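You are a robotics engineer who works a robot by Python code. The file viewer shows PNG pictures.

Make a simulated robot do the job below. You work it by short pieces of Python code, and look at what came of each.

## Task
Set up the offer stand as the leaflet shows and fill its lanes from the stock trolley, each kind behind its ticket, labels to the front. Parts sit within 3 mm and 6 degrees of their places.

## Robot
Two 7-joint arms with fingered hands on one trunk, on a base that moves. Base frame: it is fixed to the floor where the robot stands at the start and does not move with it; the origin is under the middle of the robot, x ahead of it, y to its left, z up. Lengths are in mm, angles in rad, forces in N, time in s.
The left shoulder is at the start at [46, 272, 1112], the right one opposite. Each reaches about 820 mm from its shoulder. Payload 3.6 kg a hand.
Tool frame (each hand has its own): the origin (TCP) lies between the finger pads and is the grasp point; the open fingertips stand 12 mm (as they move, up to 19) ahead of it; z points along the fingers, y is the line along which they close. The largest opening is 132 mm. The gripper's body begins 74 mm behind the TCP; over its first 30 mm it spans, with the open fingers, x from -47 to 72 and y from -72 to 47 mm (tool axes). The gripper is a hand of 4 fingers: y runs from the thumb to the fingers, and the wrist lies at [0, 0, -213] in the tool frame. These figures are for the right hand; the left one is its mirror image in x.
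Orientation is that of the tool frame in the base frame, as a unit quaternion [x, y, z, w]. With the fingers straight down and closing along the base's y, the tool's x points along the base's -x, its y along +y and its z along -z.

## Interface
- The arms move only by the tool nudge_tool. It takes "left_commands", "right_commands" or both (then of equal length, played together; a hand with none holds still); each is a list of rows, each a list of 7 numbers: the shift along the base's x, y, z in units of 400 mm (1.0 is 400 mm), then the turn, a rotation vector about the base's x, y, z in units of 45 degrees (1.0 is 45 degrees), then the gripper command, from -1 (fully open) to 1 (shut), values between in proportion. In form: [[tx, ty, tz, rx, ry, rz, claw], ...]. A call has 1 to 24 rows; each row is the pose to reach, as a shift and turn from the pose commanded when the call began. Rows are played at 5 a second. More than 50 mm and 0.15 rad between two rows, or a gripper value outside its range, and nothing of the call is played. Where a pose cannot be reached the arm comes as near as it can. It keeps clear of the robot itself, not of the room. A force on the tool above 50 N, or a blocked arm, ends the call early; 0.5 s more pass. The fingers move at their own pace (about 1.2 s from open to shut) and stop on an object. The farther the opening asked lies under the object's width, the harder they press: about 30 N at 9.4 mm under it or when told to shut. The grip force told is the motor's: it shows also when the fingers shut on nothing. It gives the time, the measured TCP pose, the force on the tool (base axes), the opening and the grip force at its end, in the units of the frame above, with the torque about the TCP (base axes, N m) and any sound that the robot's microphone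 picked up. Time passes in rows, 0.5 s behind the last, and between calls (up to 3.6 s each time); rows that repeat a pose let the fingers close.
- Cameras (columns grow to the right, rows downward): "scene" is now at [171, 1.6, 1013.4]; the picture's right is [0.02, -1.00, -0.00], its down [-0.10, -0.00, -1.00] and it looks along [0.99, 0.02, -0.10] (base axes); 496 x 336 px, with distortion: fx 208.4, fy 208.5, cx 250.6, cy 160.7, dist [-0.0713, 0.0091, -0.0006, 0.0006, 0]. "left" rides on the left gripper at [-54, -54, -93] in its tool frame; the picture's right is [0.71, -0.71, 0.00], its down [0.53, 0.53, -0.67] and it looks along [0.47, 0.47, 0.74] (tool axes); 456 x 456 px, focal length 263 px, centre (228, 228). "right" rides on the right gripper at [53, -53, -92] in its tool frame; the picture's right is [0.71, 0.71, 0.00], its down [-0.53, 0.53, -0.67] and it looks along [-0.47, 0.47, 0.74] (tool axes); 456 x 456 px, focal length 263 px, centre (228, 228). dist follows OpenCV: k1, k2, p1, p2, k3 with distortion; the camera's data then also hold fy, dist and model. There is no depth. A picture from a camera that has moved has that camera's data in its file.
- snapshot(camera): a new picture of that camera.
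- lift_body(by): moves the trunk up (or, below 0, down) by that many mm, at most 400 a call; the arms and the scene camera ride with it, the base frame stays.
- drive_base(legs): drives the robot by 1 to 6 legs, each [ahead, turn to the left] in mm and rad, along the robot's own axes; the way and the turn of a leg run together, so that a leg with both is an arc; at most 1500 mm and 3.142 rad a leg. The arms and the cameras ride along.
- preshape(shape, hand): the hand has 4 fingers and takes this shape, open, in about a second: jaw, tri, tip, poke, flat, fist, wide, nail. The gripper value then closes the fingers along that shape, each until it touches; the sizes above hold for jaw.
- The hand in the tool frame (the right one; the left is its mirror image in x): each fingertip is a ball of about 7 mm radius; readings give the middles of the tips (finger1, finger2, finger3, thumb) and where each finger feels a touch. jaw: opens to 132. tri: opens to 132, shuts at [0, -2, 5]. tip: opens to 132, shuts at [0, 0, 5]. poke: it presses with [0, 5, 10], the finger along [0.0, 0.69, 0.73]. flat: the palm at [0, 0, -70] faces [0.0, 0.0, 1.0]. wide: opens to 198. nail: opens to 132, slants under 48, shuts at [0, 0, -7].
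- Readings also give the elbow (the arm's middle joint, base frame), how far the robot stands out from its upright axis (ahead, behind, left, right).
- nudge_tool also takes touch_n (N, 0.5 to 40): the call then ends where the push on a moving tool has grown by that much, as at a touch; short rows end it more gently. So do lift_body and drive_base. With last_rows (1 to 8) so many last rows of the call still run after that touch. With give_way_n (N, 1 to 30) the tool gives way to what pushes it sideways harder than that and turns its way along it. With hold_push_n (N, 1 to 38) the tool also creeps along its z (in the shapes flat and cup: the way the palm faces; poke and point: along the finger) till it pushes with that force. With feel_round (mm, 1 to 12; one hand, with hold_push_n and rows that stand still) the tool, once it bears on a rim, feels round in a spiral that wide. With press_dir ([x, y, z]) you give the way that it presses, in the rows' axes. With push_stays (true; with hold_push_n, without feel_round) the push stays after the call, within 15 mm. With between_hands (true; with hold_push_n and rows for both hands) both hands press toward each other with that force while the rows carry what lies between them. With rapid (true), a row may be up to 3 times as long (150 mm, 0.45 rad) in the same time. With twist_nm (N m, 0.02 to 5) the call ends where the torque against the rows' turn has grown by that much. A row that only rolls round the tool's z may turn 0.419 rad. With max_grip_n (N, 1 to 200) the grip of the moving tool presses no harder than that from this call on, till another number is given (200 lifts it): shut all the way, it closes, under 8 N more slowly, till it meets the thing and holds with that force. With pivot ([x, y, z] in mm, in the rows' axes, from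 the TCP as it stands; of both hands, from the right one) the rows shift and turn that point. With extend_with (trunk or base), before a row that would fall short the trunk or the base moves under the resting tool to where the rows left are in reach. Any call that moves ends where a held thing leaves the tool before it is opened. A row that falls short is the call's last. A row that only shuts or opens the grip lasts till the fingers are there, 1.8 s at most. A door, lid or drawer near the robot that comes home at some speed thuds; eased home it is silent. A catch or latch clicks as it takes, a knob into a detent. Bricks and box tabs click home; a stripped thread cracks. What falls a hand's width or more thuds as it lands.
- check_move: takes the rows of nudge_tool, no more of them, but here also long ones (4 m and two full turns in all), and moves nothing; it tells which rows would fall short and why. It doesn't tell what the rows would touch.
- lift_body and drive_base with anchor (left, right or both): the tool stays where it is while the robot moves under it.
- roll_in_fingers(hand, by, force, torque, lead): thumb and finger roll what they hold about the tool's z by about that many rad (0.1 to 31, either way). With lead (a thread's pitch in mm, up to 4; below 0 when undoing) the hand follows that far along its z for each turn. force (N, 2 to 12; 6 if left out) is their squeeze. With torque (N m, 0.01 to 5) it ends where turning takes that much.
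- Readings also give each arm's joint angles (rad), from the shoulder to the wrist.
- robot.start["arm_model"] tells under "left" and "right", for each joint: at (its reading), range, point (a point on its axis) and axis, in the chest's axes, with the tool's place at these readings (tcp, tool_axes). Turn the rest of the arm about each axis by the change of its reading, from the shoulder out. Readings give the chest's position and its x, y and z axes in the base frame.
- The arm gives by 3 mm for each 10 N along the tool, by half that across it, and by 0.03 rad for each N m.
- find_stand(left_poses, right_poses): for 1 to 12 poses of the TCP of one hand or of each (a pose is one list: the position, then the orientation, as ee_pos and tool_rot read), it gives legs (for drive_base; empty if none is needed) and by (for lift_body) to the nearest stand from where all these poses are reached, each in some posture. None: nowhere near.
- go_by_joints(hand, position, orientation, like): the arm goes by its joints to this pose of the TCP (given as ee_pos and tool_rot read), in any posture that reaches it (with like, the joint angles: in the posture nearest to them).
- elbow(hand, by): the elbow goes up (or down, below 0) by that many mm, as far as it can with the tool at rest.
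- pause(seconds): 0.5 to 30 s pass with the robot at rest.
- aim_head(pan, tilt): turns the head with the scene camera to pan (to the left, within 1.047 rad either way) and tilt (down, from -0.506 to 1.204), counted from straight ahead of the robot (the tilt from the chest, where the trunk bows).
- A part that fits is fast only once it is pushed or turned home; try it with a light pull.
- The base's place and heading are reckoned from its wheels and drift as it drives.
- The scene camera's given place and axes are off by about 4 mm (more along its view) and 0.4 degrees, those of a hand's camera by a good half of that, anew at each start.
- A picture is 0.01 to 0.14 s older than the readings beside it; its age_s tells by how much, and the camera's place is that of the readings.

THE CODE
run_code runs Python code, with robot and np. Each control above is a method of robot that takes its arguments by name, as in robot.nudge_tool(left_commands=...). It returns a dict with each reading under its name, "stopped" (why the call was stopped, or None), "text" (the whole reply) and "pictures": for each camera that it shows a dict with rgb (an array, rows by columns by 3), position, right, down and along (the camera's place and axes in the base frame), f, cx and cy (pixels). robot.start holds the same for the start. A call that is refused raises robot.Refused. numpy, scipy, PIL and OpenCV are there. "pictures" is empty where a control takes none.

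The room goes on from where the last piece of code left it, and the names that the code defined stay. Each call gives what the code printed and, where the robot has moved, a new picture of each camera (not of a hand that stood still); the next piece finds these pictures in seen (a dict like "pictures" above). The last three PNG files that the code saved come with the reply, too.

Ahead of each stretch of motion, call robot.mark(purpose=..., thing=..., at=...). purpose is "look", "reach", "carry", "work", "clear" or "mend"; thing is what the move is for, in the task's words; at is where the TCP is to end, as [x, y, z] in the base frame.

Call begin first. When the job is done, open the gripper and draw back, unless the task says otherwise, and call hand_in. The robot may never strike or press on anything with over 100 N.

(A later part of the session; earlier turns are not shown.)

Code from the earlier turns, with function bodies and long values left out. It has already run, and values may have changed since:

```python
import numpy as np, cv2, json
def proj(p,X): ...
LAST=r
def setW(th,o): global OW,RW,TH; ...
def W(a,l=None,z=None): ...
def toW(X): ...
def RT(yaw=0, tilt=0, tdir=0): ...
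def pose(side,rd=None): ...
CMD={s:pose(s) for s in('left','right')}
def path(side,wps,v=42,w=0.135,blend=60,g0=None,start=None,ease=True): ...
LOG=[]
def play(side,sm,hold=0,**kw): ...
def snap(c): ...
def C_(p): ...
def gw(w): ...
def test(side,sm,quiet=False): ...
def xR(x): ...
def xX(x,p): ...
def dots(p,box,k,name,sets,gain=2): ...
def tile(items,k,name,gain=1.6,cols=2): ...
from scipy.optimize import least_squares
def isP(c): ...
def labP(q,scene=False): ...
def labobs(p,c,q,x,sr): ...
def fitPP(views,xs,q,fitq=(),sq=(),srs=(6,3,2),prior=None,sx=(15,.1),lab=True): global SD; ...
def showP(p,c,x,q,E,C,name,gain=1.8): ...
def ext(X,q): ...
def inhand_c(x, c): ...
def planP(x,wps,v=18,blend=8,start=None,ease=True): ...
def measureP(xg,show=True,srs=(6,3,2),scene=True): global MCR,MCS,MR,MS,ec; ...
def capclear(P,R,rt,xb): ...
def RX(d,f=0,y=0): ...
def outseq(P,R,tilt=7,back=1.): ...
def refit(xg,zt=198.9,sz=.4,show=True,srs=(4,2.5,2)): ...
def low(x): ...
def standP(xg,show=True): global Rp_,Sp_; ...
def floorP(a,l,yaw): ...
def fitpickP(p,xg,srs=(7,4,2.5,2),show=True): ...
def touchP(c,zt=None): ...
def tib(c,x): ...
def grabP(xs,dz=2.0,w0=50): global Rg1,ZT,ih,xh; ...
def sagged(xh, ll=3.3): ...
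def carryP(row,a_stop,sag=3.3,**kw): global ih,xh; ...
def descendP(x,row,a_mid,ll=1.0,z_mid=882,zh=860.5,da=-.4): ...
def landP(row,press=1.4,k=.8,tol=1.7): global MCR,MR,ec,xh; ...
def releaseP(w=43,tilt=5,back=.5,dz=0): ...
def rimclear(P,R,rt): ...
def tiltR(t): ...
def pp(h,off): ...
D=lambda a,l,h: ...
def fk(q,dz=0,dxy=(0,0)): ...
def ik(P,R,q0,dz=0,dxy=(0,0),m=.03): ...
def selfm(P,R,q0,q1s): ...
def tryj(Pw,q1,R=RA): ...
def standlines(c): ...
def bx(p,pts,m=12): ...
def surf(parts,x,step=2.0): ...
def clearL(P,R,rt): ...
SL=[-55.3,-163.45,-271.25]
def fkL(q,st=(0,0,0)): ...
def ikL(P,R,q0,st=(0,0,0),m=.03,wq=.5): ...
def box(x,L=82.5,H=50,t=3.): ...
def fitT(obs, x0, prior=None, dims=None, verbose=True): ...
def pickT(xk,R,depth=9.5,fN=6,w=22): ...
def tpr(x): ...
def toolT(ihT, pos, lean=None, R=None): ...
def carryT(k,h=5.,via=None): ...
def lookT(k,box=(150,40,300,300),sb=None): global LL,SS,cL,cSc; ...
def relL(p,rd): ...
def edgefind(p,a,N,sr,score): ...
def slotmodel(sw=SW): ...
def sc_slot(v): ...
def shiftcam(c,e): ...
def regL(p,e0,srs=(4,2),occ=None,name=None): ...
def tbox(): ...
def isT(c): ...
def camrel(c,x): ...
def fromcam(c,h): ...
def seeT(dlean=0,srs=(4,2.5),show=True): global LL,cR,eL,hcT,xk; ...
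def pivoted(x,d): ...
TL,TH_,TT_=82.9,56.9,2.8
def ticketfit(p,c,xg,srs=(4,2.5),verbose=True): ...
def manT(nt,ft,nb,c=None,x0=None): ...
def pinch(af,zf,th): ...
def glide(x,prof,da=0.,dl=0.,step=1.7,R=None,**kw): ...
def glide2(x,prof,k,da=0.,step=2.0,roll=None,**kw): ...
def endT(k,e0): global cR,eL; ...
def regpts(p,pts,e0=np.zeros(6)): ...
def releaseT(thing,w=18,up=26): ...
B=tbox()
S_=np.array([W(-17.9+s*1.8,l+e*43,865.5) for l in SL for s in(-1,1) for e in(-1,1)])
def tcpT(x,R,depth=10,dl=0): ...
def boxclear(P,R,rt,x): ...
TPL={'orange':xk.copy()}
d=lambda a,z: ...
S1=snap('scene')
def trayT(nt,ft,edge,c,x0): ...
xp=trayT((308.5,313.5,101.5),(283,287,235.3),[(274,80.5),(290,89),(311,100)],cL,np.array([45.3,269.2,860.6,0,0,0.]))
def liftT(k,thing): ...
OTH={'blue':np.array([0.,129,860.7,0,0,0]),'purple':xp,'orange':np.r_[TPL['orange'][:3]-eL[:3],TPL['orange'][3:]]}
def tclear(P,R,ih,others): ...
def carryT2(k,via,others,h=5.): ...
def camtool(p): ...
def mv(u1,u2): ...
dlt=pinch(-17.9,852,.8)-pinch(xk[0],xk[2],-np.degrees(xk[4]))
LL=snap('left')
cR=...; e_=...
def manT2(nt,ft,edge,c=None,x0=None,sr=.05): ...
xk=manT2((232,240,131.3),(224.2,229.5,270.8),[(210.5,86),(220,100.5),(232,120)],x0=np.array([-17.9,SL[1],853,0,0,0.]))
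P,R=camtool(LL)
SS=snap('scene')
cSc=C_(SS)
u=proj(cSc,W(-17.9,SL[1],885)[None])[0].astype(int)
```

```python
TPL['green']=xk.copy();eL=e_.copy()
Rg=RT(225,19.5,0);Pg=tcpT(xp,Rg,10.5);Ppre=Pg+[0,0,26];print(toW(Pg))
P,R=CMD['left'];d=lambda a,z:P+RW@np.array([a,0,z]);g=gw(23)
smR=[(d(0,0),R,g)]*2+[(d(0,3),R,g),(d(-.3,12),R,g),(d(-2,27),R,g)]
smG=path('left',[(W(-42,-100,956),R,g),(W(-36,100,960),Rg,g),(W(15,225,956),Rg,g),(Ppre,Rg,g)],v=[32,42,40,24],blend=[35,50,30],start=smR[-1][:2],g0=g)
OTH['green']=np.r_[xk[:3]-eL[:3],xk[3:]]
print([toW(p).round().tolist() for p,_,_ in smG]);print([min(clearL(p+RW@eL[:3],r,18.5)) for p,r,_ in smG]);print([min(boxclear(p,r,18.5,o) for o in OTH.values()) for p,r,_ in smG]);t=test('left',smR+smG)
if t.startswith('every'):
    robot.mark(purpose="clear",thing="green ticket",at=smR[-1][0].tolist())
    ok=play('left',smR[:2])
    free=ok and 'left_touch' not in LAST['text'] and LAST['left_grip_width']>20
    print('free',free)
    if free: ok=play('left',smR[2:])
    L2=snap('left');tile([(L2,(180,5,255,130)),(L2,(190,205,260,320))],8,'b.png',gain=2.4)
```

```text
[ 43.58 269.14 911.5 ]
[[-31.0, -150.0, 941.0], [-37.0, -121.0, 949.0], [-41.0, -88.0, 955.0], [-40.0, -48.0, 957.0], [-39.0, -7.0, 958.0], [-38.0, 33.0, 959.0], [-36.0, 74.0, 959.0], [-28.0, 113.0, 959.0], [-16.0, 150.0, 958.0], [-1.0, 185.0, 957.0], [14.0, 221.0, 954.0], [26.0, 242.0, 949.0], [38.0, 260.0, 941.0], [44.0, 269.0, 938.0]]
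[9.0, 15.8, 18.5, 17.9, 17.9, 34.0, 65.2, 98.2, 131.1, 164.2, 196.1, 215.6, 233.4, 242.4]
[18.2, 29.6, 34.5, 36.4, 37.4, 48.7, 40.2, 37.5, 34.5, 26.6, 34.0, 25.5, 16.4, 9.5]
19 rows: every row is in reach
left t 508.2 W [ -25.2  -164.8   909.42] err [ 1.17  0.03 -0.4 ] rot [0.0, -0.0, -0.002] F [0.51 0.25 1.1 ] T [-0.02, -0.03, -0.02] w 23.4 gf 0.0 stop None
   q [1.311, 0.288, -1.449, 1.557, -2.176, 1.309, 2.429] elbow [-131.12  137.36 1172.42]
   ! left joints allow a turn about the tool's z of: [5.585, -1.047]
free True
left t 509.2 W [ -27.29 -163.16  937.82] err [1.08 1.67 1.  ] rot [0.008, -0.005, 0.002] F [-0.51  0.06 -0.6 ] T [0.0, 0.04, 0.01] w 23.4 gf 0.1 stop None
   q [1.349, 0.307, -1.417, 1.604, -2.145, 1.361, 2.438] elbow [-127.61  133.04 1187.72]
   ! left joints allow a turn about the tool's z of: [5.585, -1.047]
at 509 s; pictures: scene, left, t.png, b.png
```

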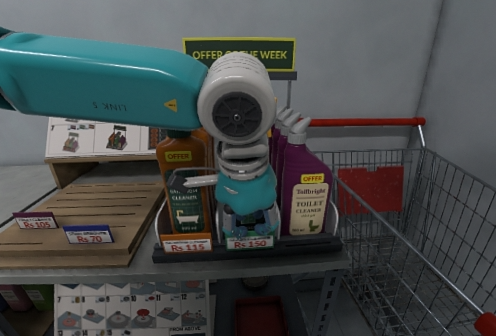

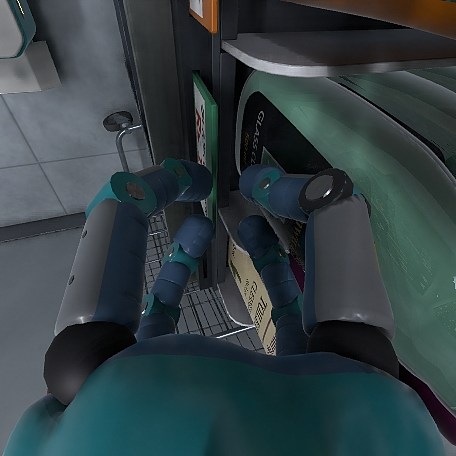

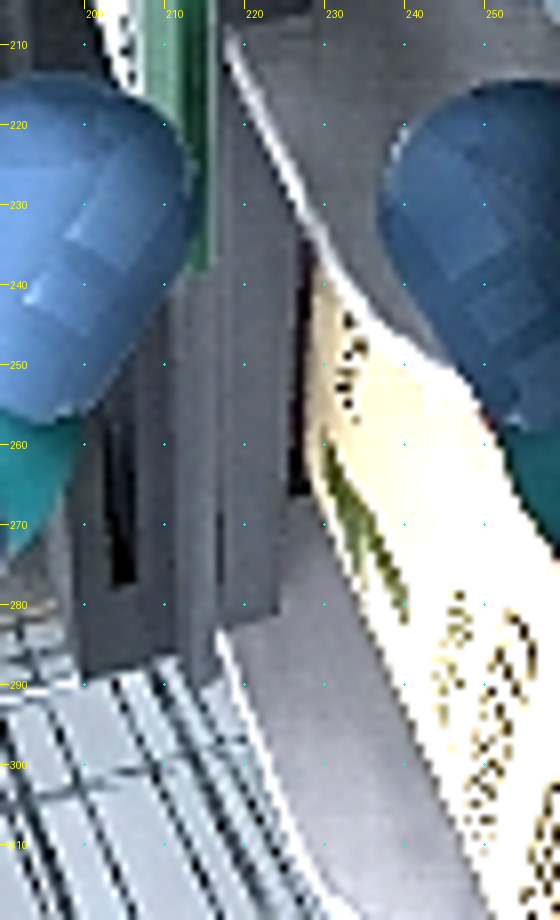

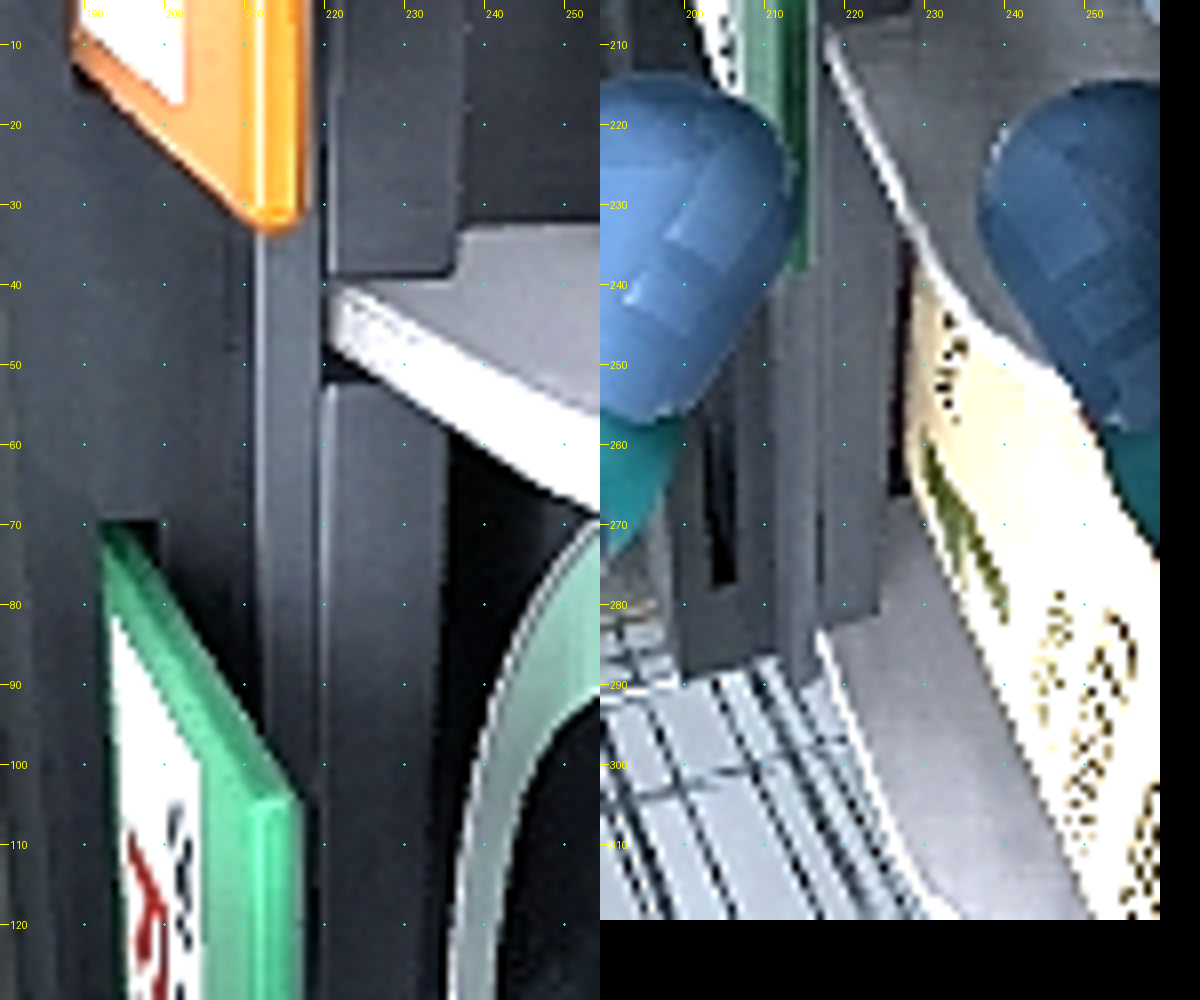

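```python
c2,e2=regpts(L2,[((-19.7,-98.3),(188.7,15.5)),((-19.7,-120.45),(192,69.7)),((-16.1,-120.45),(199.3,69.4)),((-19.7,-314.25),(203.3,277.8)),((-16.1,-314.25),(206.5,277.4))],eL)
TPL['green']=manT2((210.3,217.2,103),(211.7,216.2,238.7),[(196.3,71.5),(205,85),(215,101)],c=c2,x0=np.array([-17.9,SL[1],853,0,0,0.]),sr=.01)
robot.mark(purpose="reach",thing="purple ticket",at=Pg.tolist())
ok=play('left',smG)
LL=snap('left');cL=C_(LL)
print(proj(cL,xX(xp,B)).round(1).tolist())
tile([(LL,(170,55,250,145)),(LL,(185,200,265,290))],8,'b.png',gain=2.0)
```

```text
regpts [ 3.26  0.75 -3.95  0.98 -0.2   1.32] [ 0.8 -0.3  0.1  0.3 -1.   0.1 -0.   0.3  0.2 -0.7]
ticket [ -18.13 -162.66  852.89] rot(deg) [-0.4  -3.64 -0.02] [] sd [0.43 0.77 0.73] [0.42 0.39 0.26] res [-0.2  0.8 -0.6 -0.   0.2  0.5 -0.1 -0.8  0.3  0.3  0.8 -0.   0.1]
left t 512.4 W [ 46.14 269.51 937.72] err [2.57 0.37 0.22] rot [0.001, -0.007, -0.002] F [ 0.25 -0.19 -0.6 ] T [-0.03, 0.02, 0.0] w 23.4 gf 0.1 stop None
   q [1.127, 1.304, -1.428, 1.696, -1.855, 0.913, 1.552] elbow [-256.84  401.1  1252.32]
   ! left joints allow a turn about the tool's z of: [4.538, -1.396]
[[190.4, 198.9], [211.6, 249.6], [176.1, 77.9], [202.9, 109.7], [193.9, 198.2], [215.9, 248.5], [181.1, 77.5], [209.5, 108.9]]
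at 512 s; pictures: scene, left, t.png, b.png
```

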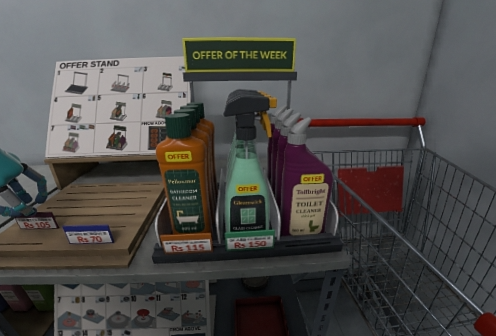

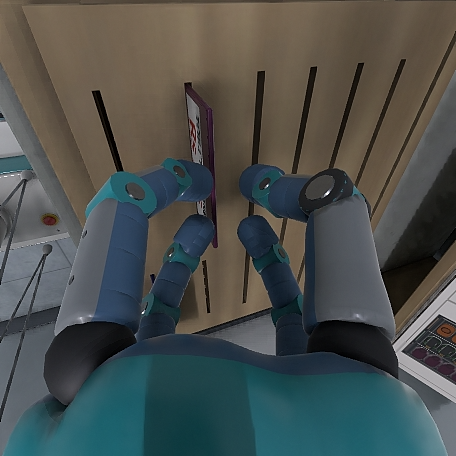

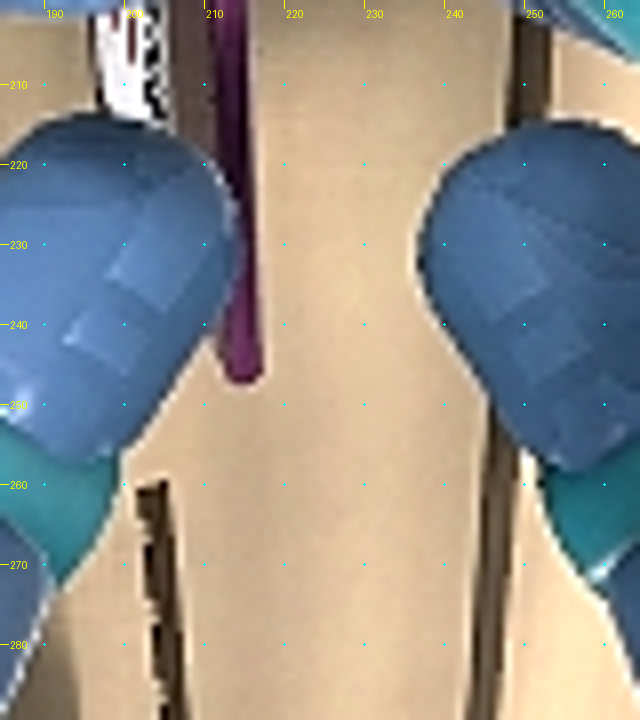

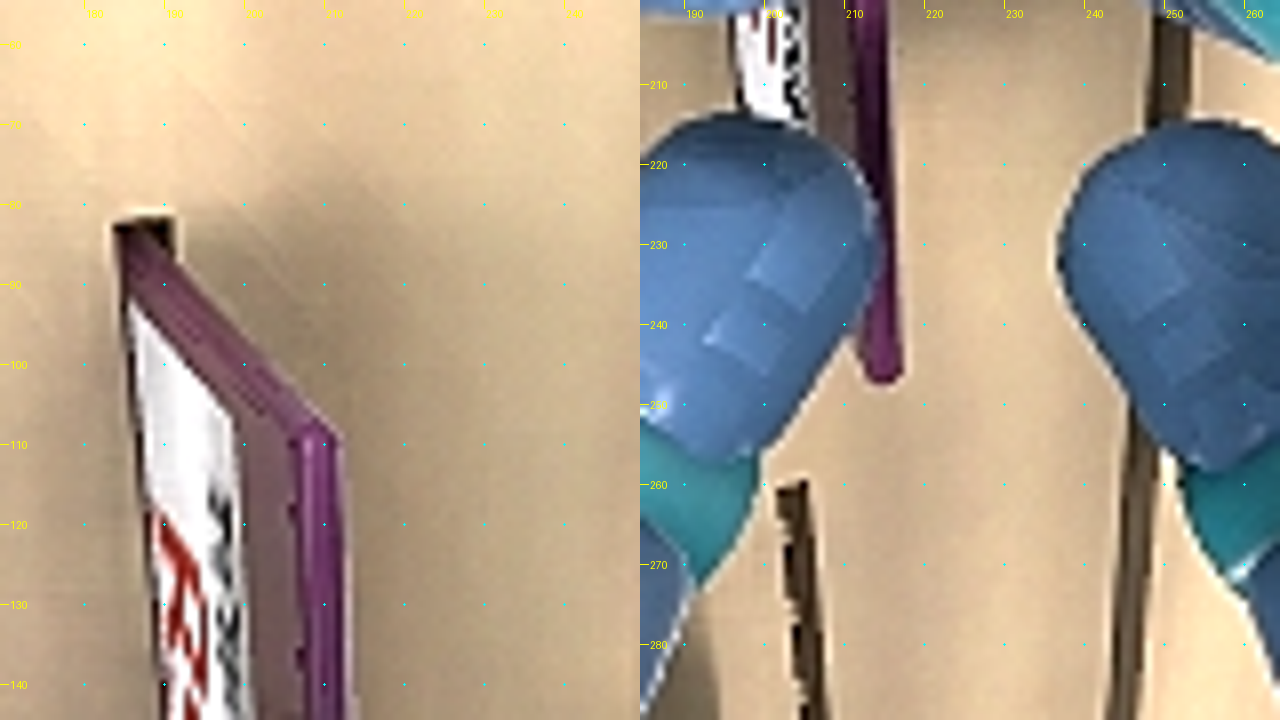

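```python
xk=trayT((205.7,212.5,108),(212.5,217.3,247.3),[(189.3,84),(200,96),(211,107.5)],cL,xp)
Pg=tcpT(xk,Rg,11);print(toW(Pg),toW(camtool(LL)[0]),[boxclear(Pg+[0,0,dz],Rg,18.5,xk) for dz in(20,15,10,5,0)])
def pickT(xk,R,depth=11,fN=7,w=23):
    Pg=tcpT(xk,R,depth);err=camtool(LL)[0]-CMD['left'][0];Pc=Pg-.5*err;P0=CMD['left'][0]
    n=int(np.ceil((P0[2]-Pc[2])/5));sm=[(np.r_[Pc[:2],z],R,gw(w)) for z in np.linspace(P0[2],Pc[2],n+1)[1:]]
    if not play('left',sm,touch_n=2.5): return False
    print('want',toW(Pg))
    return play('left',[(Pc,R,gw(12))]+[(Pc,R,1.)]*4,max_grip_n=fN)
ok=pickT(xk,Rg)
ntouch=len(LAST.get('left_touch') or []);print(ntouch)
if ok and ntouch>=3 and 6<LAST['left_grip_width']<15:
    ok=liftT(2,"purple ticket")
LL=snap('left');cL=C_(LL);tile([(LL,(190,60,270,150)),(LL,(190,205,270,295))],8,'b.png',gain=2.0)
```

```text
ticket [ 46.45 268.98 859.25] rot(deg) [-0.02 -0.03 -0.12] [] sd [0.71 0.54 0.67] [0.28 0.64 0.24] res [-0.1  1.  -0.7 -0.2  0.4  0.9 -0.5 -0.9 -0.3  0.7  0.8  0.1 -0. ]
[ 44.83 268.99 909.67] [ 46.92 268.14 938.55] [5.5, 4.1, 4.0, 3.2, 3.2]
left t 513.9 W [ 46.4  270.59 908.42] err [ 3.24  1.09 -0.73] rot [0.001, -0.007, -0.002] F [-1.11  0.16 -1.1 ] T [0.04, 0.01, 0.01] w 23.4 gf 0.1 stop None
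   q [1.08, 1.262, -1.438, 1.649, -1.897, 0.867, 1.562] elbow [-251.68  398.23 1237.42]
   ! left joints allow a turn about the tool's z of: [4.712, -1.396]
want [ 44.83 268.99 909.67]
left t 515.9 W [ 46.14 269.51 910.02] err [2.99 0.02 0.87] rot [0.001, -0.003, -0.001] F [-2.66 -0.38  0.  ] T [0.02, 0.11, 0.05] w 15.0 gf 7.0 stop None
   q [1.082, 1.262, -1.438, 1.651, -1.895, 0.871, 1.562] elbow [-251.68  398.23 1237.42]
   ! left_touch: [[-9.6, -3.7, 10.5], [3.6, 8.6, 10.0], [6.2, 3.1, 1.4], [-2.8, -8.4, 1.9]]
   ! left joints allow a turn about the tool's z of: [4.712, -1.396]
4
at 516 s; pictures: scene, left, t.png, b.png
```

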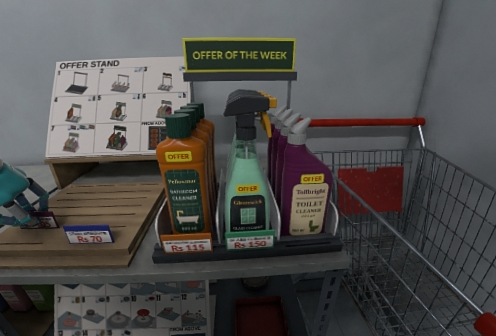

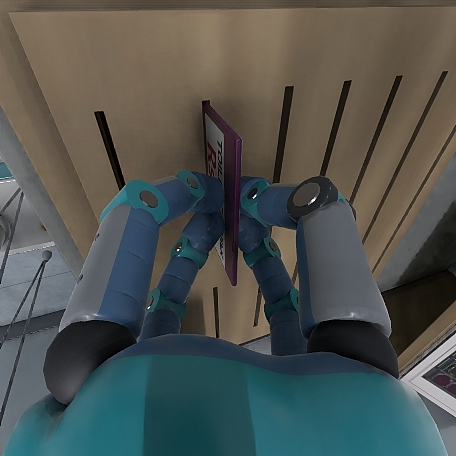

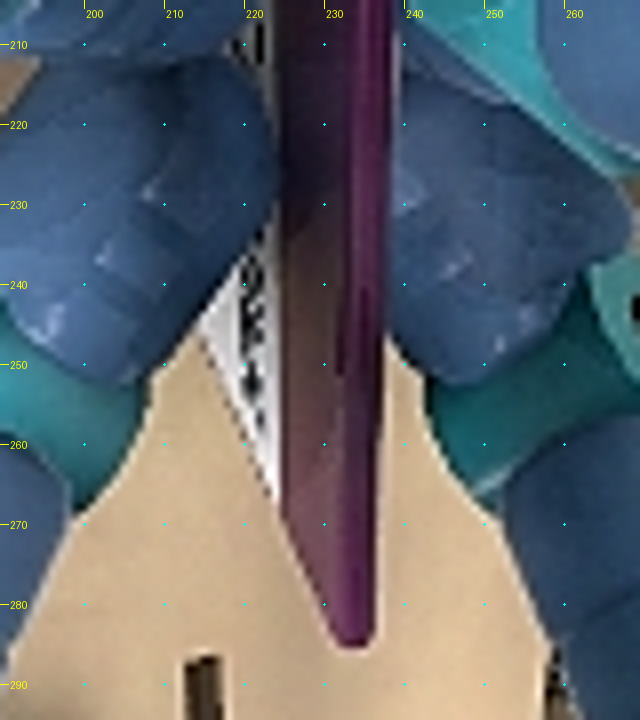

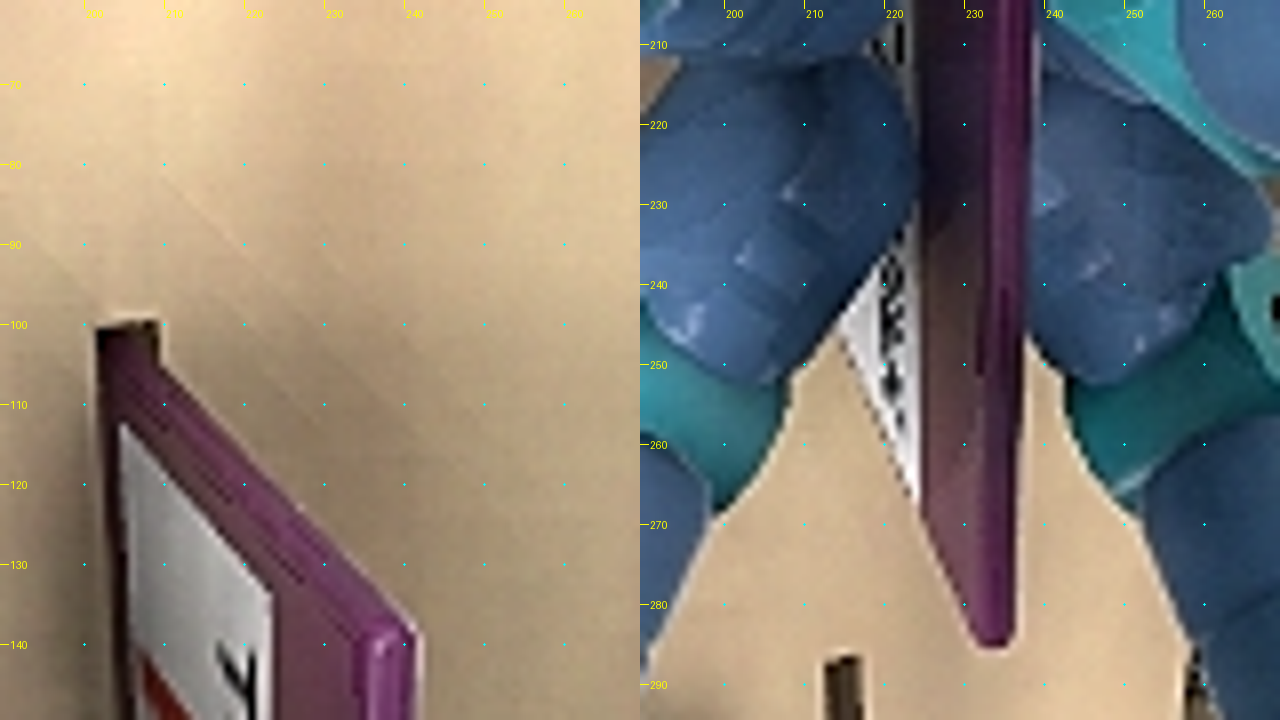

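```python
P,R=CMD['left'];d=lambda a,z:P+RW@np.array([a,0,z])
robot.mark(purpose="carry",thing="purple ticket",at=W(-25,SL[2],906).tolist())
ok=play('left',[(d(a,z),R,1.) for a,z in((-2,2),(-3.5,5),(-5,8),(-7.5,10.5),(-10,13),(-11,17),(-12,24),(-14,33))])
LL=snap('left');cL=C_(LL);tile([(LL,(190,60,270,150)),(LL,(190,205,270,295))],8,'b.png',gain=2.0)
```

```text
left t 518.0 W [ 32.04 271.13 942.52] err [2.88 1.64 0.37] rot [0.005, -0.005, -0.001] F [-0.57 -0.44  0.9 ] T [-0.01, -0.02, 0.0] w 15.2 gf 4.9 stop None
   q [1.148, 1.351, -1.457, 1.766, -1.864, 0.911, 1.59] elbow [-266.32  411.3  1258.62]
   ! left_touch: [[-4.8, -2.6, 3.3], [2.9, 6.2, 3.1], [5.8, 2.9, 2.5], [-4.2, -7.2, 3.3]]
   ! left joints allow a turn about the tool's z of: [4.712, -1.396]
at 518 s; pictures: scene, left, t.png, b.png
```

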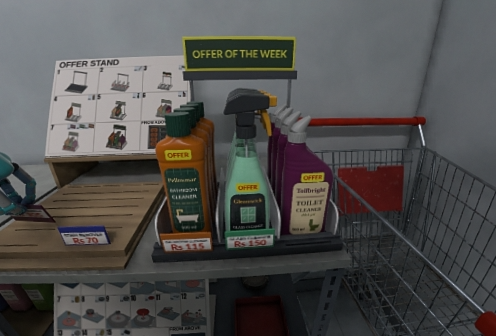

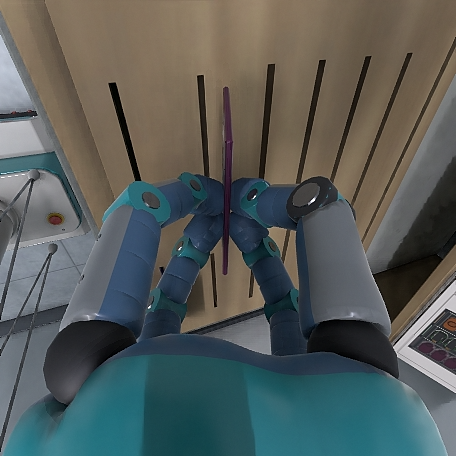

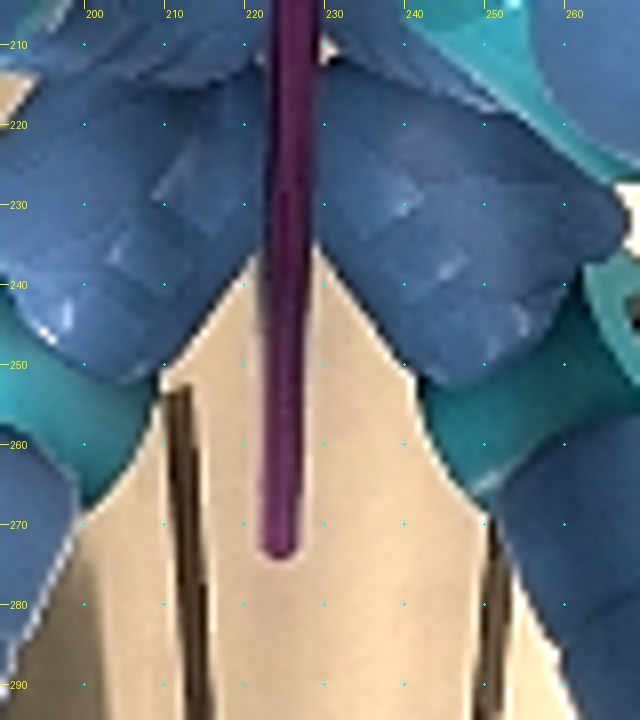

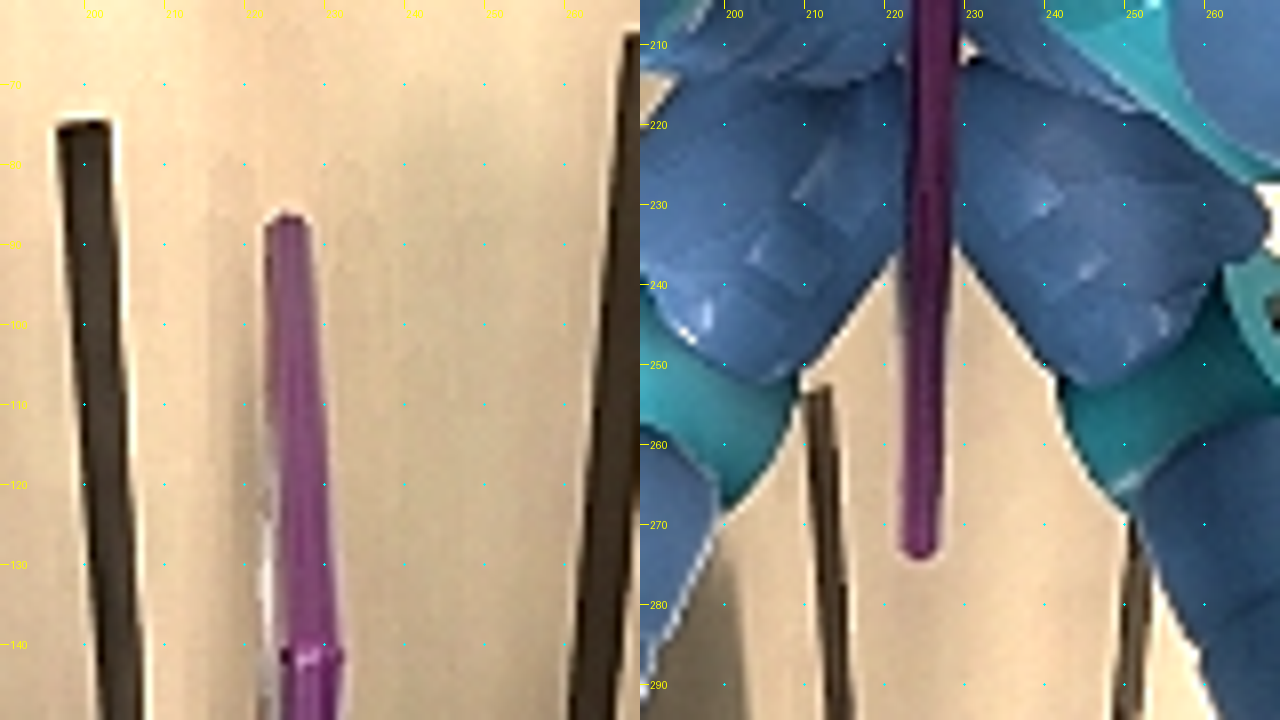

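```python
x=manT((224.3,232.5,140),(222,227,274.5),(222.5,228.2,86),c=cL,x0=np.array([48,269,893,0,-.28,0.]))
P,R=camtool(LL);ihT=(R.T@(W(x[:3])-P),R.T@xR(x));print(ihT[0].round(1),'top',(R.T@(xX(x,[0,0,TH_])-P)).round(1),LAST['left_fingertips'])
OTH.pop('purple');OTH['green']=np.r_[TPL['green'][:3]-eL[:3],TPL['green'][3:]]
def carryT2(k,via,others,h=5.):
    Ph,Rh=toolT(ihT,np.array([-17.9-.3,SL[k],865.5+h])-eL[:3]);P0,R0=CMD['left'];ph=toW(Ph)
    wps=[(W(*v),(R0 if i==0 else Rh),1.) for i,v in enumerate(via)]+[(W(ph[0]-22,ph[1]+6,ph[2]+20),Rh,1.),(Ph,Rh,1.)]
    sm=path('left',wps,v=[26]+[40]*(len(wps)-2)+[13],blend=[25]+[35]*(len(wps)-3)+[16])
    print('foot',[toW(P+R@ihT[0]).round().tolist() for P,R,_ in sm]);print('hand/bottles',[min(clearL(P+RW@eL[:3],R,13.5)) for P,R,_ in sm])
    print('ticket/tickets',[tclear(P,R,ihT,others) for P,R,_ in sm]);print('hand/tickets',[min(boxclear(P,R,13.5,o) for o in others) for P,R,_ in sm])
    print('tool z',(RW.T@Rh)[:,2].round(3),toW(Ph));t=test('left',sm)
    return sm if t.startswith('every') else None
sm=carryT2(2,[(-42,240,968),(-68,20,966),(-70,-150,962)],list(OTH.values()),h=8)
```

```text
ticket [ 48.42 271.78 890.27] rot(deg) [  4.17 -18.2   -0.79] [] sd [0.28 0.29 0.41] [0.2  0.27 0.2 ] res [ 0.2 -0.1 -0.2  0.1  0.1  0.  -0.1 -0.   0.1 -0.1 -0.1  0.1]
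[-2.9  0.5 55.9] top [ 0.8  2.1 -0.9] [[-8.7, 0.6, 3.0], [-0.3, 9.2, 2.9], [9.0, 0.3, 3.2], [0.3, -9.7, 3.0]]
foot [[34.0, 267.0, 893.0], [12.0, 257.0, 901.0], [-11.0, 247.0, 909.0], [-28.0, 222.0, 914.0], [-33.0, 182.0, 914.0], [-37.0, 142.0, 914.0], [-42.0, 102.0, 913.0], [-46.0, 62.0, 913.0], [-50.0, 22.0, 913.0], [-52.0, -18.0, 912.0], [-52.0, -57.0, 911.0], [-53.0, -97.0, 910.0], [-53.0, -136.0, 909.0], [-51.0, -176.0, 906.0], [-48.0, -215.0, 902.0], [-45.0, -254.0, 898.0], [-36.0, -269.0, 890.0], [-27.0, -272.0, 881.0], [-22.0, -273.0, 877.0]]
hand/bottles [239.5, 233.7, 228.9, 207.6, 171.4, 136.3, 103.7, 75.8, 56.7, 48.9, 49.7, 49.7, 51.0, 49.1, 46.8, 40.5, 31.5, 22.3, 17.7]
ticket/tickets [55.5, 42.7, 35.2, 26.8, 29.7, 34.3, 38.9, 37.9, 21.6, 22.9, 23.2, 23.7, 24.0, 23.3, 20.5, 18.8, 22.8, 23.3, 24.4]
hand/tickets [72.5, 71.7, 73.5, 64.8, 55.1, 57.3, 60.1, 64.6, 60.3, 53.7, 52.3, 51.3, 51.0, 47.7, 42.6, 50.8, 52.2, 47.6, 46.0]
tool z [ 0.34 -0.07 -0.94] [ -38.79 -271.07  930.59]
19 rows: every row is in reach
at 518 s; pictures: scene
```

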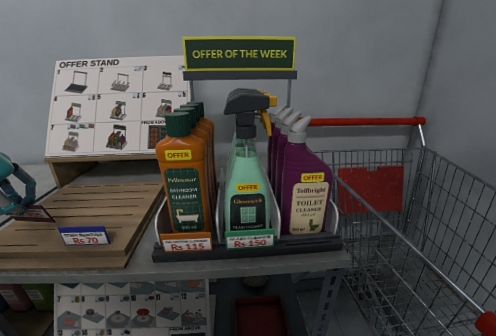

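```python
for r in LOG:
    if r.get('clock',0)>440:
        P,R=pose('left',r);tp=np.array(r['left_fingertips']);tc=r.get('left_touch')
        print(r['clock'],toW(P).round(1),'w',r['left_grip_width'],'gf',r['left_grasp_force'],'F',(np.array(r['left_contact_force'])@RW).round(1),'tipz',tp[:,2].tolist(),'r',np.hypot(tp[:,0],tp[:,1]).round(1).tolist(),'tz',[t[2] if t is not None else None for t in tc] if tc else None)
```

```text
441.7 [  49.7  253.6 1146.3] w 32.4 gf 0.2 F [-0.9 -0.3  0.5] tipz [5.5, 4.2, 4.7, 4.8] r [22.1, 22.9, 22.9, 23.6] tz None
445.2 [  49.9  253.8 1146.4] w 32.4 gf 0.0 F [ 0.1 -0.3  1. ] tipz [5.5, 4.2, 4.7, 4.8] r [22.1, 22.9, 22.9, 23.6] tz None
448.3 [  49.9  253.9 1146.3] w 32.4 gf 0.1 F [-0.3 -0.9 -0.1] tipz [5.5, 4.2, 4.7, 4.8] r [22.1, 22.9, 22.9, 23.6] tz None
450.0 [  49.9  253.9 1146.3] w 32.4 gf 0.1 F [-0.2 -0.  -0.4] tipz [5.5, 4.2, 4.7, 4.8] r [22.1, 22.9, 22.9, 23.6] tz None
451.7 [  49.9  253.9 1146.3] w 32.4 gf 0.0 F [-0.3 -0.1  0.1] tipz [5.5, 4.2, 4.7, 4.8] r [22.1, 22.9, 22.9, 23.6] tz None
453.0 [  49.8  254.  1146.3] w 32.4 gf 0.1 F [-0.9 -0.3 -0.1] tipz [5.5, 4.2, 4.7, 4.8] r [22.1, 22.9, 22.9, 23.6] tz None
456.2 [  49.6  254.  1146.1] w 32.4 gf 0.0 F [-0.2  0.1 -0.7] tipz [5.5, 4.2, 4.7, 4.8] r [22.1, 22.9, 22.9, 23.6] tz None
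458.1 [  49.5  253.9 1146.4] w 32.4 gf 0.1 F [0.3 0.1 0.3] tipz [5.5, 4.2, 4.7, 4.8] r [22.1, 22.9, 22.9, 23.6] tz None
460.0 [ -94.1  252.  1145.6] w 32.4 gf 0.2 F [-0.3  0.2  0.7] tipz [5.5, 4.2, 4.7, 4.8] r [22.1, 22.9, 22.9, 23.6] tz None
462.4 [ 45.9 129.7 935.3] w 20.4 gf 0.0 F [ 0.3 -0.1 -0.5] tipz [4.7, 5.7, 4.5, 6.0] r [18.8, 17.9, 17.9, 18.5] tz None
463.8 [ 44.3 128.6 912. ] w 20.4 gf 0.0 F [-0.4  0.8  0.1] tipz [4.7, 5.7, 4.5, 6.0] r [18.8, 17.9, 17.9, 18.5] tz None
465.8 [ 43.9 129.  912. ] w 14.4 gf 6.6 F [-0.7  0.5 -0.4] tipz [2.7, 2.3, 2.9, 3.3] r [9.6, 9.4, 9.9, 9.7] tz [8.3, 9.1, 1.8, 2.1]
467.3 [ 44.  129.1 943. ] w 13.8 gf 6.3 F [-0.4 -0.7  0.5] tipz [2.3, 2.1, 2.4, 3.3] r [10.0, 9.3, 9.0, 9.7] tz [3.5, 2.5, 3.2, 3.5]
470.2 [-28.3 -58.4 919.3] w 13.9 gf 5.7 F [-0.9 -0.3  0.4] tipz [2.4, 2.1, 2.4, 3.3] r [9.6, 9.3, 9.0, 9.7] tz [3.0, 3.3, 2.5, 2.9]
471.3 [-33.8 -57.6 917.8] w 13.7 gf 6.4 F [-1.3  0.6  3.7] tipz [3.1, 2.1, 2.4, 3.0] r [9.3, 9.3, 9.0, 8.3] tz [3.3, 2.8, 3.0, 2.8]
472.4 [-38.1 -57.1 920.2] w 14.1 gf 6.3 F [ 0.4 -0.3  0.1] tipz [1.7, 2.1, 2.4, 3.0] r [9.1, 9.3, 9.0, 8.3] tz [3.5, 3.4, 3.3, 3.5]
474.1 [-29.7 -58.3 916.4] w 13.0 gf 6.1 F [-1.   0.4  0.4] tipz [1.7, 2.1, 4.0, 4.4] r [9.1, 9.3, 8.2, 9.3] tz [7.5, 6.4, 2.6, 3.2]
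476.1 [-23.8 -57.4 907.9] w 14.5 gf 6.2 F [-1.6  0.5  0.6] tipz [2.7, 2.8, 3.1, 2.7] r [8.6, 9.7, 10.1, 9.9] tz [9.2, 9.7, 1.9, 2.7]
477.4 [-24.3 -57.4 907.8] w 14.7 gf 5.5 F [-2.5  1.4  1.9] tipz [2.7, 2.8, 3.1, 2.7] r [8.6, 9.7, 10.1, 9.9] tz [8.7, 10.4, 2.1, 2.0]
479.2 [-28.2 -56.1 932.8] w 17.3 gf 0.1 F [-0.3 -0.1  0.2] tipz [3.8, 3.4, 5.0, 3.3] r [10.8, 11.5, 11.2, 12.1] tz None
480.4 [-28.2 -56.3 932.7] w 0.0 gf 6.0 F [ 0.   0.  -0.5] tipz [5.7, 5.4, 5.7, 6.5] r [7.6, 7.0, 7.5, 5.2] tz None
482.1 [-23.9 -56.1 912.8] w 20.7 gf 0.1 F [-0.2  0.5 -0.6] tipz [5.5, 4.7, 4.9, 5.7] r [18.2, 17.1, 17.7, 17.4] tz None
483.9 [-23.8 -56.2 912.7] w 12.6 gf 5.8 F [-1.1  0.9  0.1] tipz [3.4, 4.1, 3.3, 5.0] r [10.3, 9.9, 10.0, 10.5] tz [8.5, 9.1, 2.6, 3.6]
486.8 [-23.8 -56.9 906.3] w 12.6 gf 6.0 F [-2.6  0.3  2. ] tipz [3.4, 2.7, 3.3, 5.0] r [10.3, 9.7, 10.0, 10.5] tz [8.8, 10.6, 2.3, 3.3]
488.3 [-24.7 -57.4 905.9] w 22.8 gf 0.0 F [-0.5  1.4  0.8] tipz [5.4, 4.8, 4.9, 4.9] r [19.2, 18.4, 18.1, 18.9] tz None
489.4 [-27.8 -56.8 931.5] w 22.8 gf 0.0 F [-0.3 -0.4  0.2] tipz [5.4, 4.8, 4.9, 4.9] r [19.2, 18.4, 18.1, 18.9] tz None
492.1 [ -2.7 270.5 934.2] w 22.8 gf 0.1 F [-0.  -0.4  0.1] tipz [5.4, 4.8, 4.9, 4.9] r [19.2, 18.4, 18.1, 18.9] tz None
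493.4 [  0.4 268.  913.6] w 22.8 gf 0.1 F [-0.3 -0.5 -0.1] tipz [5.4, 4.8, 4.9, 4.9] r [19.2, 18.4, 18.1, 18.9] tz None
495.1 [ -1.1 268.4 913.4] w 9.5 gf 6.8 F [-2.1  0.1  0.5] tipz [3.9, 4.1, 3.7, 5.4] r [9.7, 9.7, 8.5, 9.6] tz [11.1, 10.7, 3.9, 3.3]
496.8 [ -8.  268.8 947.9] w 8.5 gf 4.3 F [ 0.3 -0.3 -0.7] tipz [3.5, 4.5, 3.7, 5.4] r [8.7, 8.8, 8.5, 9.6] tz [3.0, 5.1, 3.5, 4.0]
500.4 [ -35.  -161.1  925.7] w 7.8 gf 5.8 F [-2.1  2.7  7.7] tipz [3.2, 3.1, 4.6, 5.4] r [9.5, 9.2, 8.8, 9.6] tz [7.2, 8.1, 3.8, 3.2]
501.7 [ -33.6 -163.4  920. ] w 8.4 gf 2.1 F [-1.1  0.2  2.2] tipz [4.9, 4.1, 4.7, 5.4] r [9.9, 9.6, 9.9, 9.6] tz [4.8, 3.8, 3.8, 4.5]
502.6 [ -33.2 -162.2  921. ] w 8.9 gf 4.7 F [-0.3 -0.1  1.8] tipz [4.4, 3.1, 4.0, 4.1] r [9.0, 9.4, 7.9, 8.0] tz [4.8, 5.8, 3.7, 3.4]
504.5 [ -31.1 -167.3  918.4] w 8.7 gf 6.4 F [-2.3 -0.6  1.9] tipz [4.4, 4.2, 4.0, 4.1] r [9.0, 9.1, 9.1, 8.0] tz [8.1, 8.9, 3.1, 4.0]
506.5 [ -26.4 -164.8  909.8] w 8.7 gf 7.3 F [-2.7 -1.3  2.9] tipz [4.4, 4.2, 4.8, 5.0] r [9.0, 9.1, 9.0, 8.5] tz [10.4, 9.7, 3.7, 4.7]
508.2 [ -25.2 -164.8  909.4] w 23.4 gf 0.0 F [0.5 0.3 1.1] tipz [5.1, 5.3, 5.6, 5.0] r [17.8, 18.3, 17.5, 17.5] tz None
509.2 [ -27.3 -163.2  937.8] w 23.4 gf 0.1 F [-0.5  0.1 -0.6] tipz [6.0, 5.3, 5.6, 5.0] r [17.4, 18.3, 17.5, 17.5] tz None
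512.4 [ 46.1 269.5 937.7] w 23.4 gf 0.1 F [ 0.3 -0.2 -0.6] tipz [6.0, 5.3, 5.6, 5.0] r [17.4, 18.3, 17.5, 17.5] tz None
513.9 [ 46.4 270.6 908.4] w 23.4 gf 0.1 F [-1.1  0.2 -1.1] tipz [6.0, 5.3, 5.6, 5.0] r [17.4, 18.3, 17.5, 17.5] tz None
515.9 [ 46.1 269.5 910. ] w 15.0 gf 7.0 F [-2.7 -0.4  0. ] tipz [3.4, 2.6, 3.5, 2.9] r [10.1, 10.4, 10.3, 11.1] tz [10.5, 10.0, 1.4, 1.9]
518.0 [ 32.  271.1 942.5] w 15.2 gf 4.9 F [-0.6 -0.4  0.9] tipz [3.0, 2.9, 3.2, 3.0] r [8.7, 9.2, 9.0, 9.7] tz [3.3, 3.1, 2.5, 3.3]
at 518 s; pictures: none, as the robot has not moved
```

```python
obs=[((-2,43),(196.5,74.7)),((2,43),(203.3,74.4)),((-2,-43),(210.3,253)),((2,-43),(213.3,252.5))]
s=least_squares(lambda v:np.concatenate([proj(cL,W(v[0]+d[0],v[1]+d[1],v[2]))[0]-u for d,u in obs]),[46,269,876]);print(s.x.round(1),s.fun.round(1));zT=s.x[2]
P0,R0=CMD['left'];Pm,Rm=camtool(LL)
R1=RT(225,10,0)
def handfor(R,foot): return W(*foot)-R@ihT[0]-(Pm-P0)
Pd=handfor(R1,(30,270,zT+3.0-1.0));print(toW(Pd),toW(P0))
sm=path('left',[(handfor(R1,(30,270,zT+9)),R1,1.)],v=7,w=.06,ease=False)+[(handfor(R1,(30,270,zT+z)),R1,1.) for z in(6,3.5,1.5)]
print([toW(P+(Pm-P0)+R@ihT[0]).round(1).tolist() for P,R,_ in sm]);test('left',sm)
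```

```text
[ 24.9 284.8 935.9] [-2.1  0.4  2.7 -0.2 -2.5  0.5  1.5 -0.8]
[ 20.04 267.87 991.85] [ 29.15 269.49 942.15]
[[46.2, 271.4, 896.2], [44.2, 271.3, 902.2], [42.2, 271.1, 908.3], [40.1, 270.9, 914.3], [38.1, 270.7, 920.4], [36.1, 270.5, 926.5], [34.1, 270.4, 932.6], [32.0, 270.2, 938.8], [30.0, 270.0, 944.9], [30.0, 270.0, 941.9], [30.0, 270.0, 939.4], [30.0, 270.0, 937.4]]
12 rows: every row is in reach
at 518 s; pictures: scene
```

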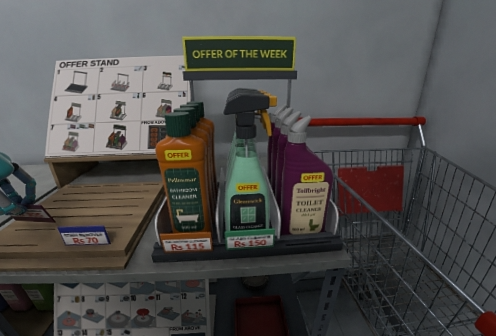

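```python
obs=[((-2,43),(196.5,74.7)),((2,43),(203.3,74.4)),((-2,-97.2),(210.3,253)),((2,-97.2),(213.3,252.5))]
s=least_squares(lambda v:np.concatenate([proj(cL,W(v[0]+d[0],v[1]+d[1],v[2]))[0]-u for d,u in obs]),[46,269,876]);print(s.x.round(1),s.fun.round(1));zT=s.x[2]
sm=path('left',[(handfor(R1,(30,270,zT+9)),R1,1.)],v=7,w=.06,ease=False)+[(handfor(R1,(30,270,zT+z)),R1,1.) for z in(6,3.5,1.5)]
print([toW(P+(Pm-P0)+R@ihT[0]).round(1).tolist() for P,R,_ in sm]);test('left',sm)
```

```text
[ 40.4 272.4 875.6] [ 0.1  0.1  0.5 -0.1 -1.1  0.3  0.2 -0.3]
[[42.2, 271.1, 888.2], [36.1, 270.5, 886.3], [30.0, 270.0, 884.6], [30.0, 270.0, 881.6], [30.0, 270.0, 879.1], [30.0, 270.0, 877.1]]
6 rows: every row is in reach
at 518 s; pictures: scene
```

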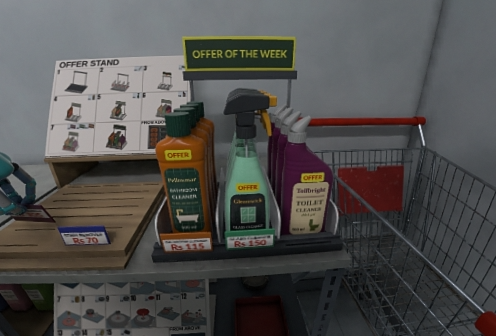

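```python
S3=snap('scene');tile([(S1,(0,170,170,290)),(S3,(0,170,170,290))],5,'b.png',gain=1.8,cols=1)
def onz(c,u,z):
    s=least_squares(lambda v:proj(c,W(v[0],v[1],z))[0]-u,[20,200]);return s.x.round(1)
print('green slot end',onz(cL,(112.5,82.5),zT),'purple slot end',onz(cL,(200,74.5),zT),'next',onz(cL,(271.5,64.5),zT),'orange slot end',onz(cL,(211.8,252.8),zT))
```

```text
green slot end [ -4.7 315. ] purple slot end [ 40.3 315.5] next [ 82.9 317.6] orange slot end [ 40.8 175. ]
at 518 s; pictures: t.png, b.png
```

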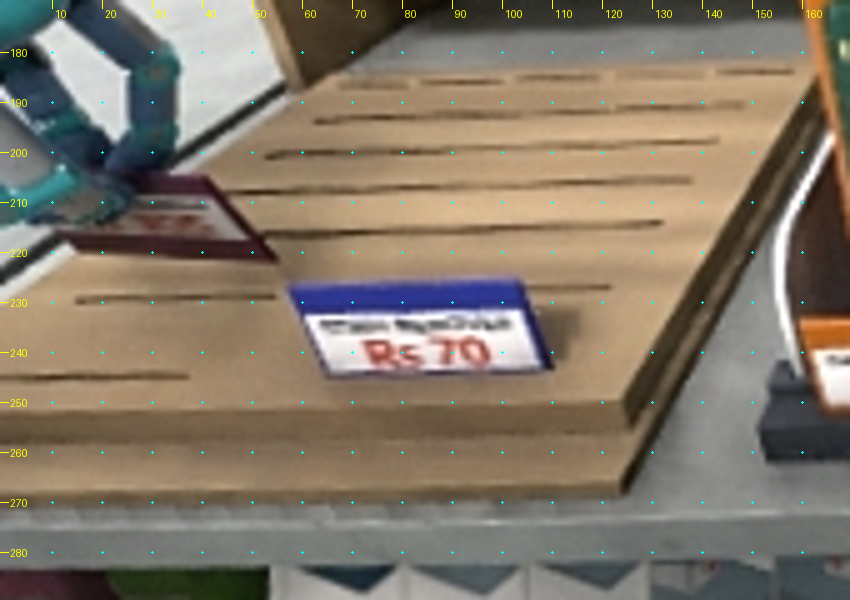

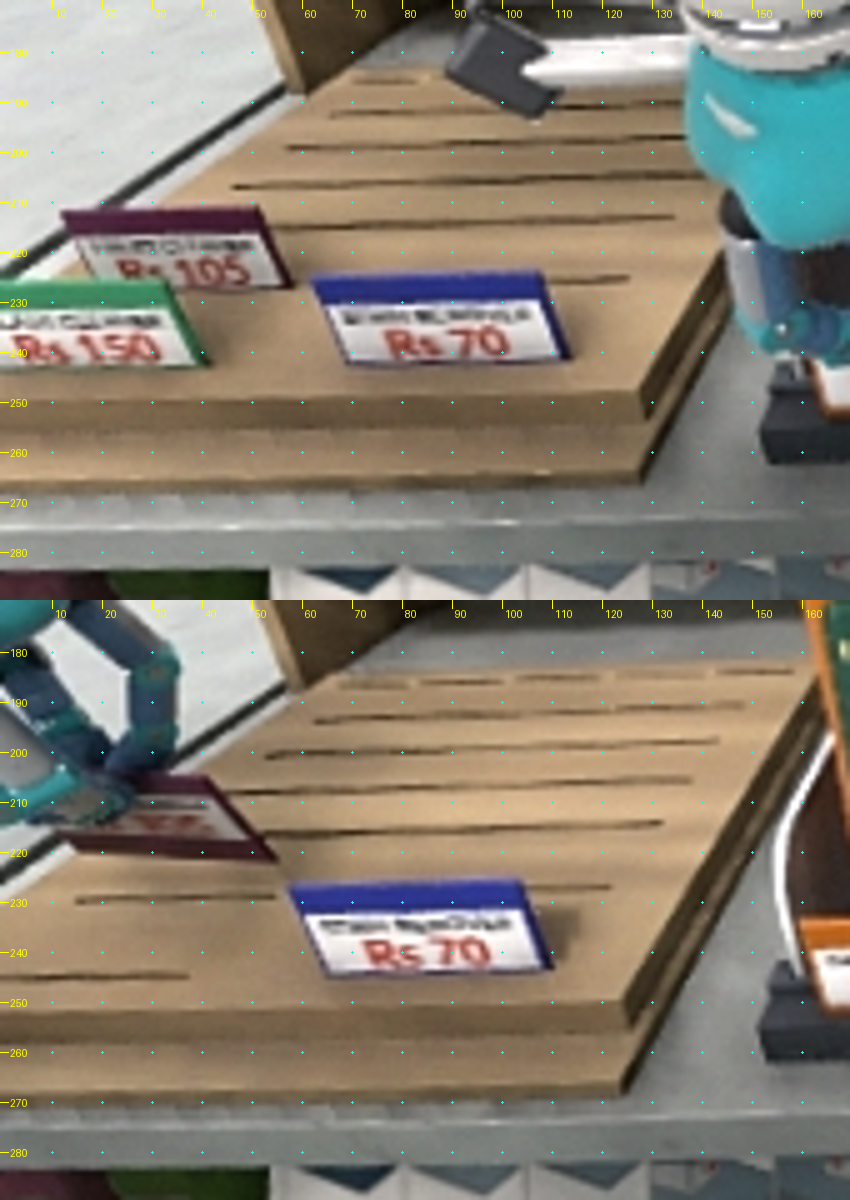

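```python
OTH['blue'][:2]=[-5.5,132]
sm=path('left',[(handfor(R1,(24,270,zT+9)),R1,1.)],v=8,w=.06,ease=False)+[(handfor(R1,(23,270,zT+z)),R1,1.) for z in(6,3.5,1.5)]
robot.mark(purpose="mend",thing="purple ticket",at=sm[-1][0].tolist())
ok=play('left',sm,touch_n=2.5)
LL=snap('left');cL=C_(LL);tile([(LL,(190,60,270,160)),(LL,(190,205,270,305))],8,'b.png',gain=2.0)
```

```text
left t 519.7 W [ 16.61 268.13 932.02] err [3.57 0.26 1.01] rot [0.007, -0.001, -0.004] F [-0.47  0.16  0.3 ] T [0.03, 0.0, -0.01] w 14.6 gf 4.2 stop None
   q [1.168, 1.299, -1.463, 1.682, -1.7, 1.037, 1.471] elbow [-254.41  399.87 1255.92]
   ! left_touch: [[-5.0, -2.7, 3.8], [2.4, 6.2, 3.6], [6.0, 3.6, 2.4], [-3.5, -6.1, 2.9]]
   ! left joints allow a turn about the tool's z of: [4.363, -1.571]
at 520 s; pictures: scene, left, t.png, b.png
```

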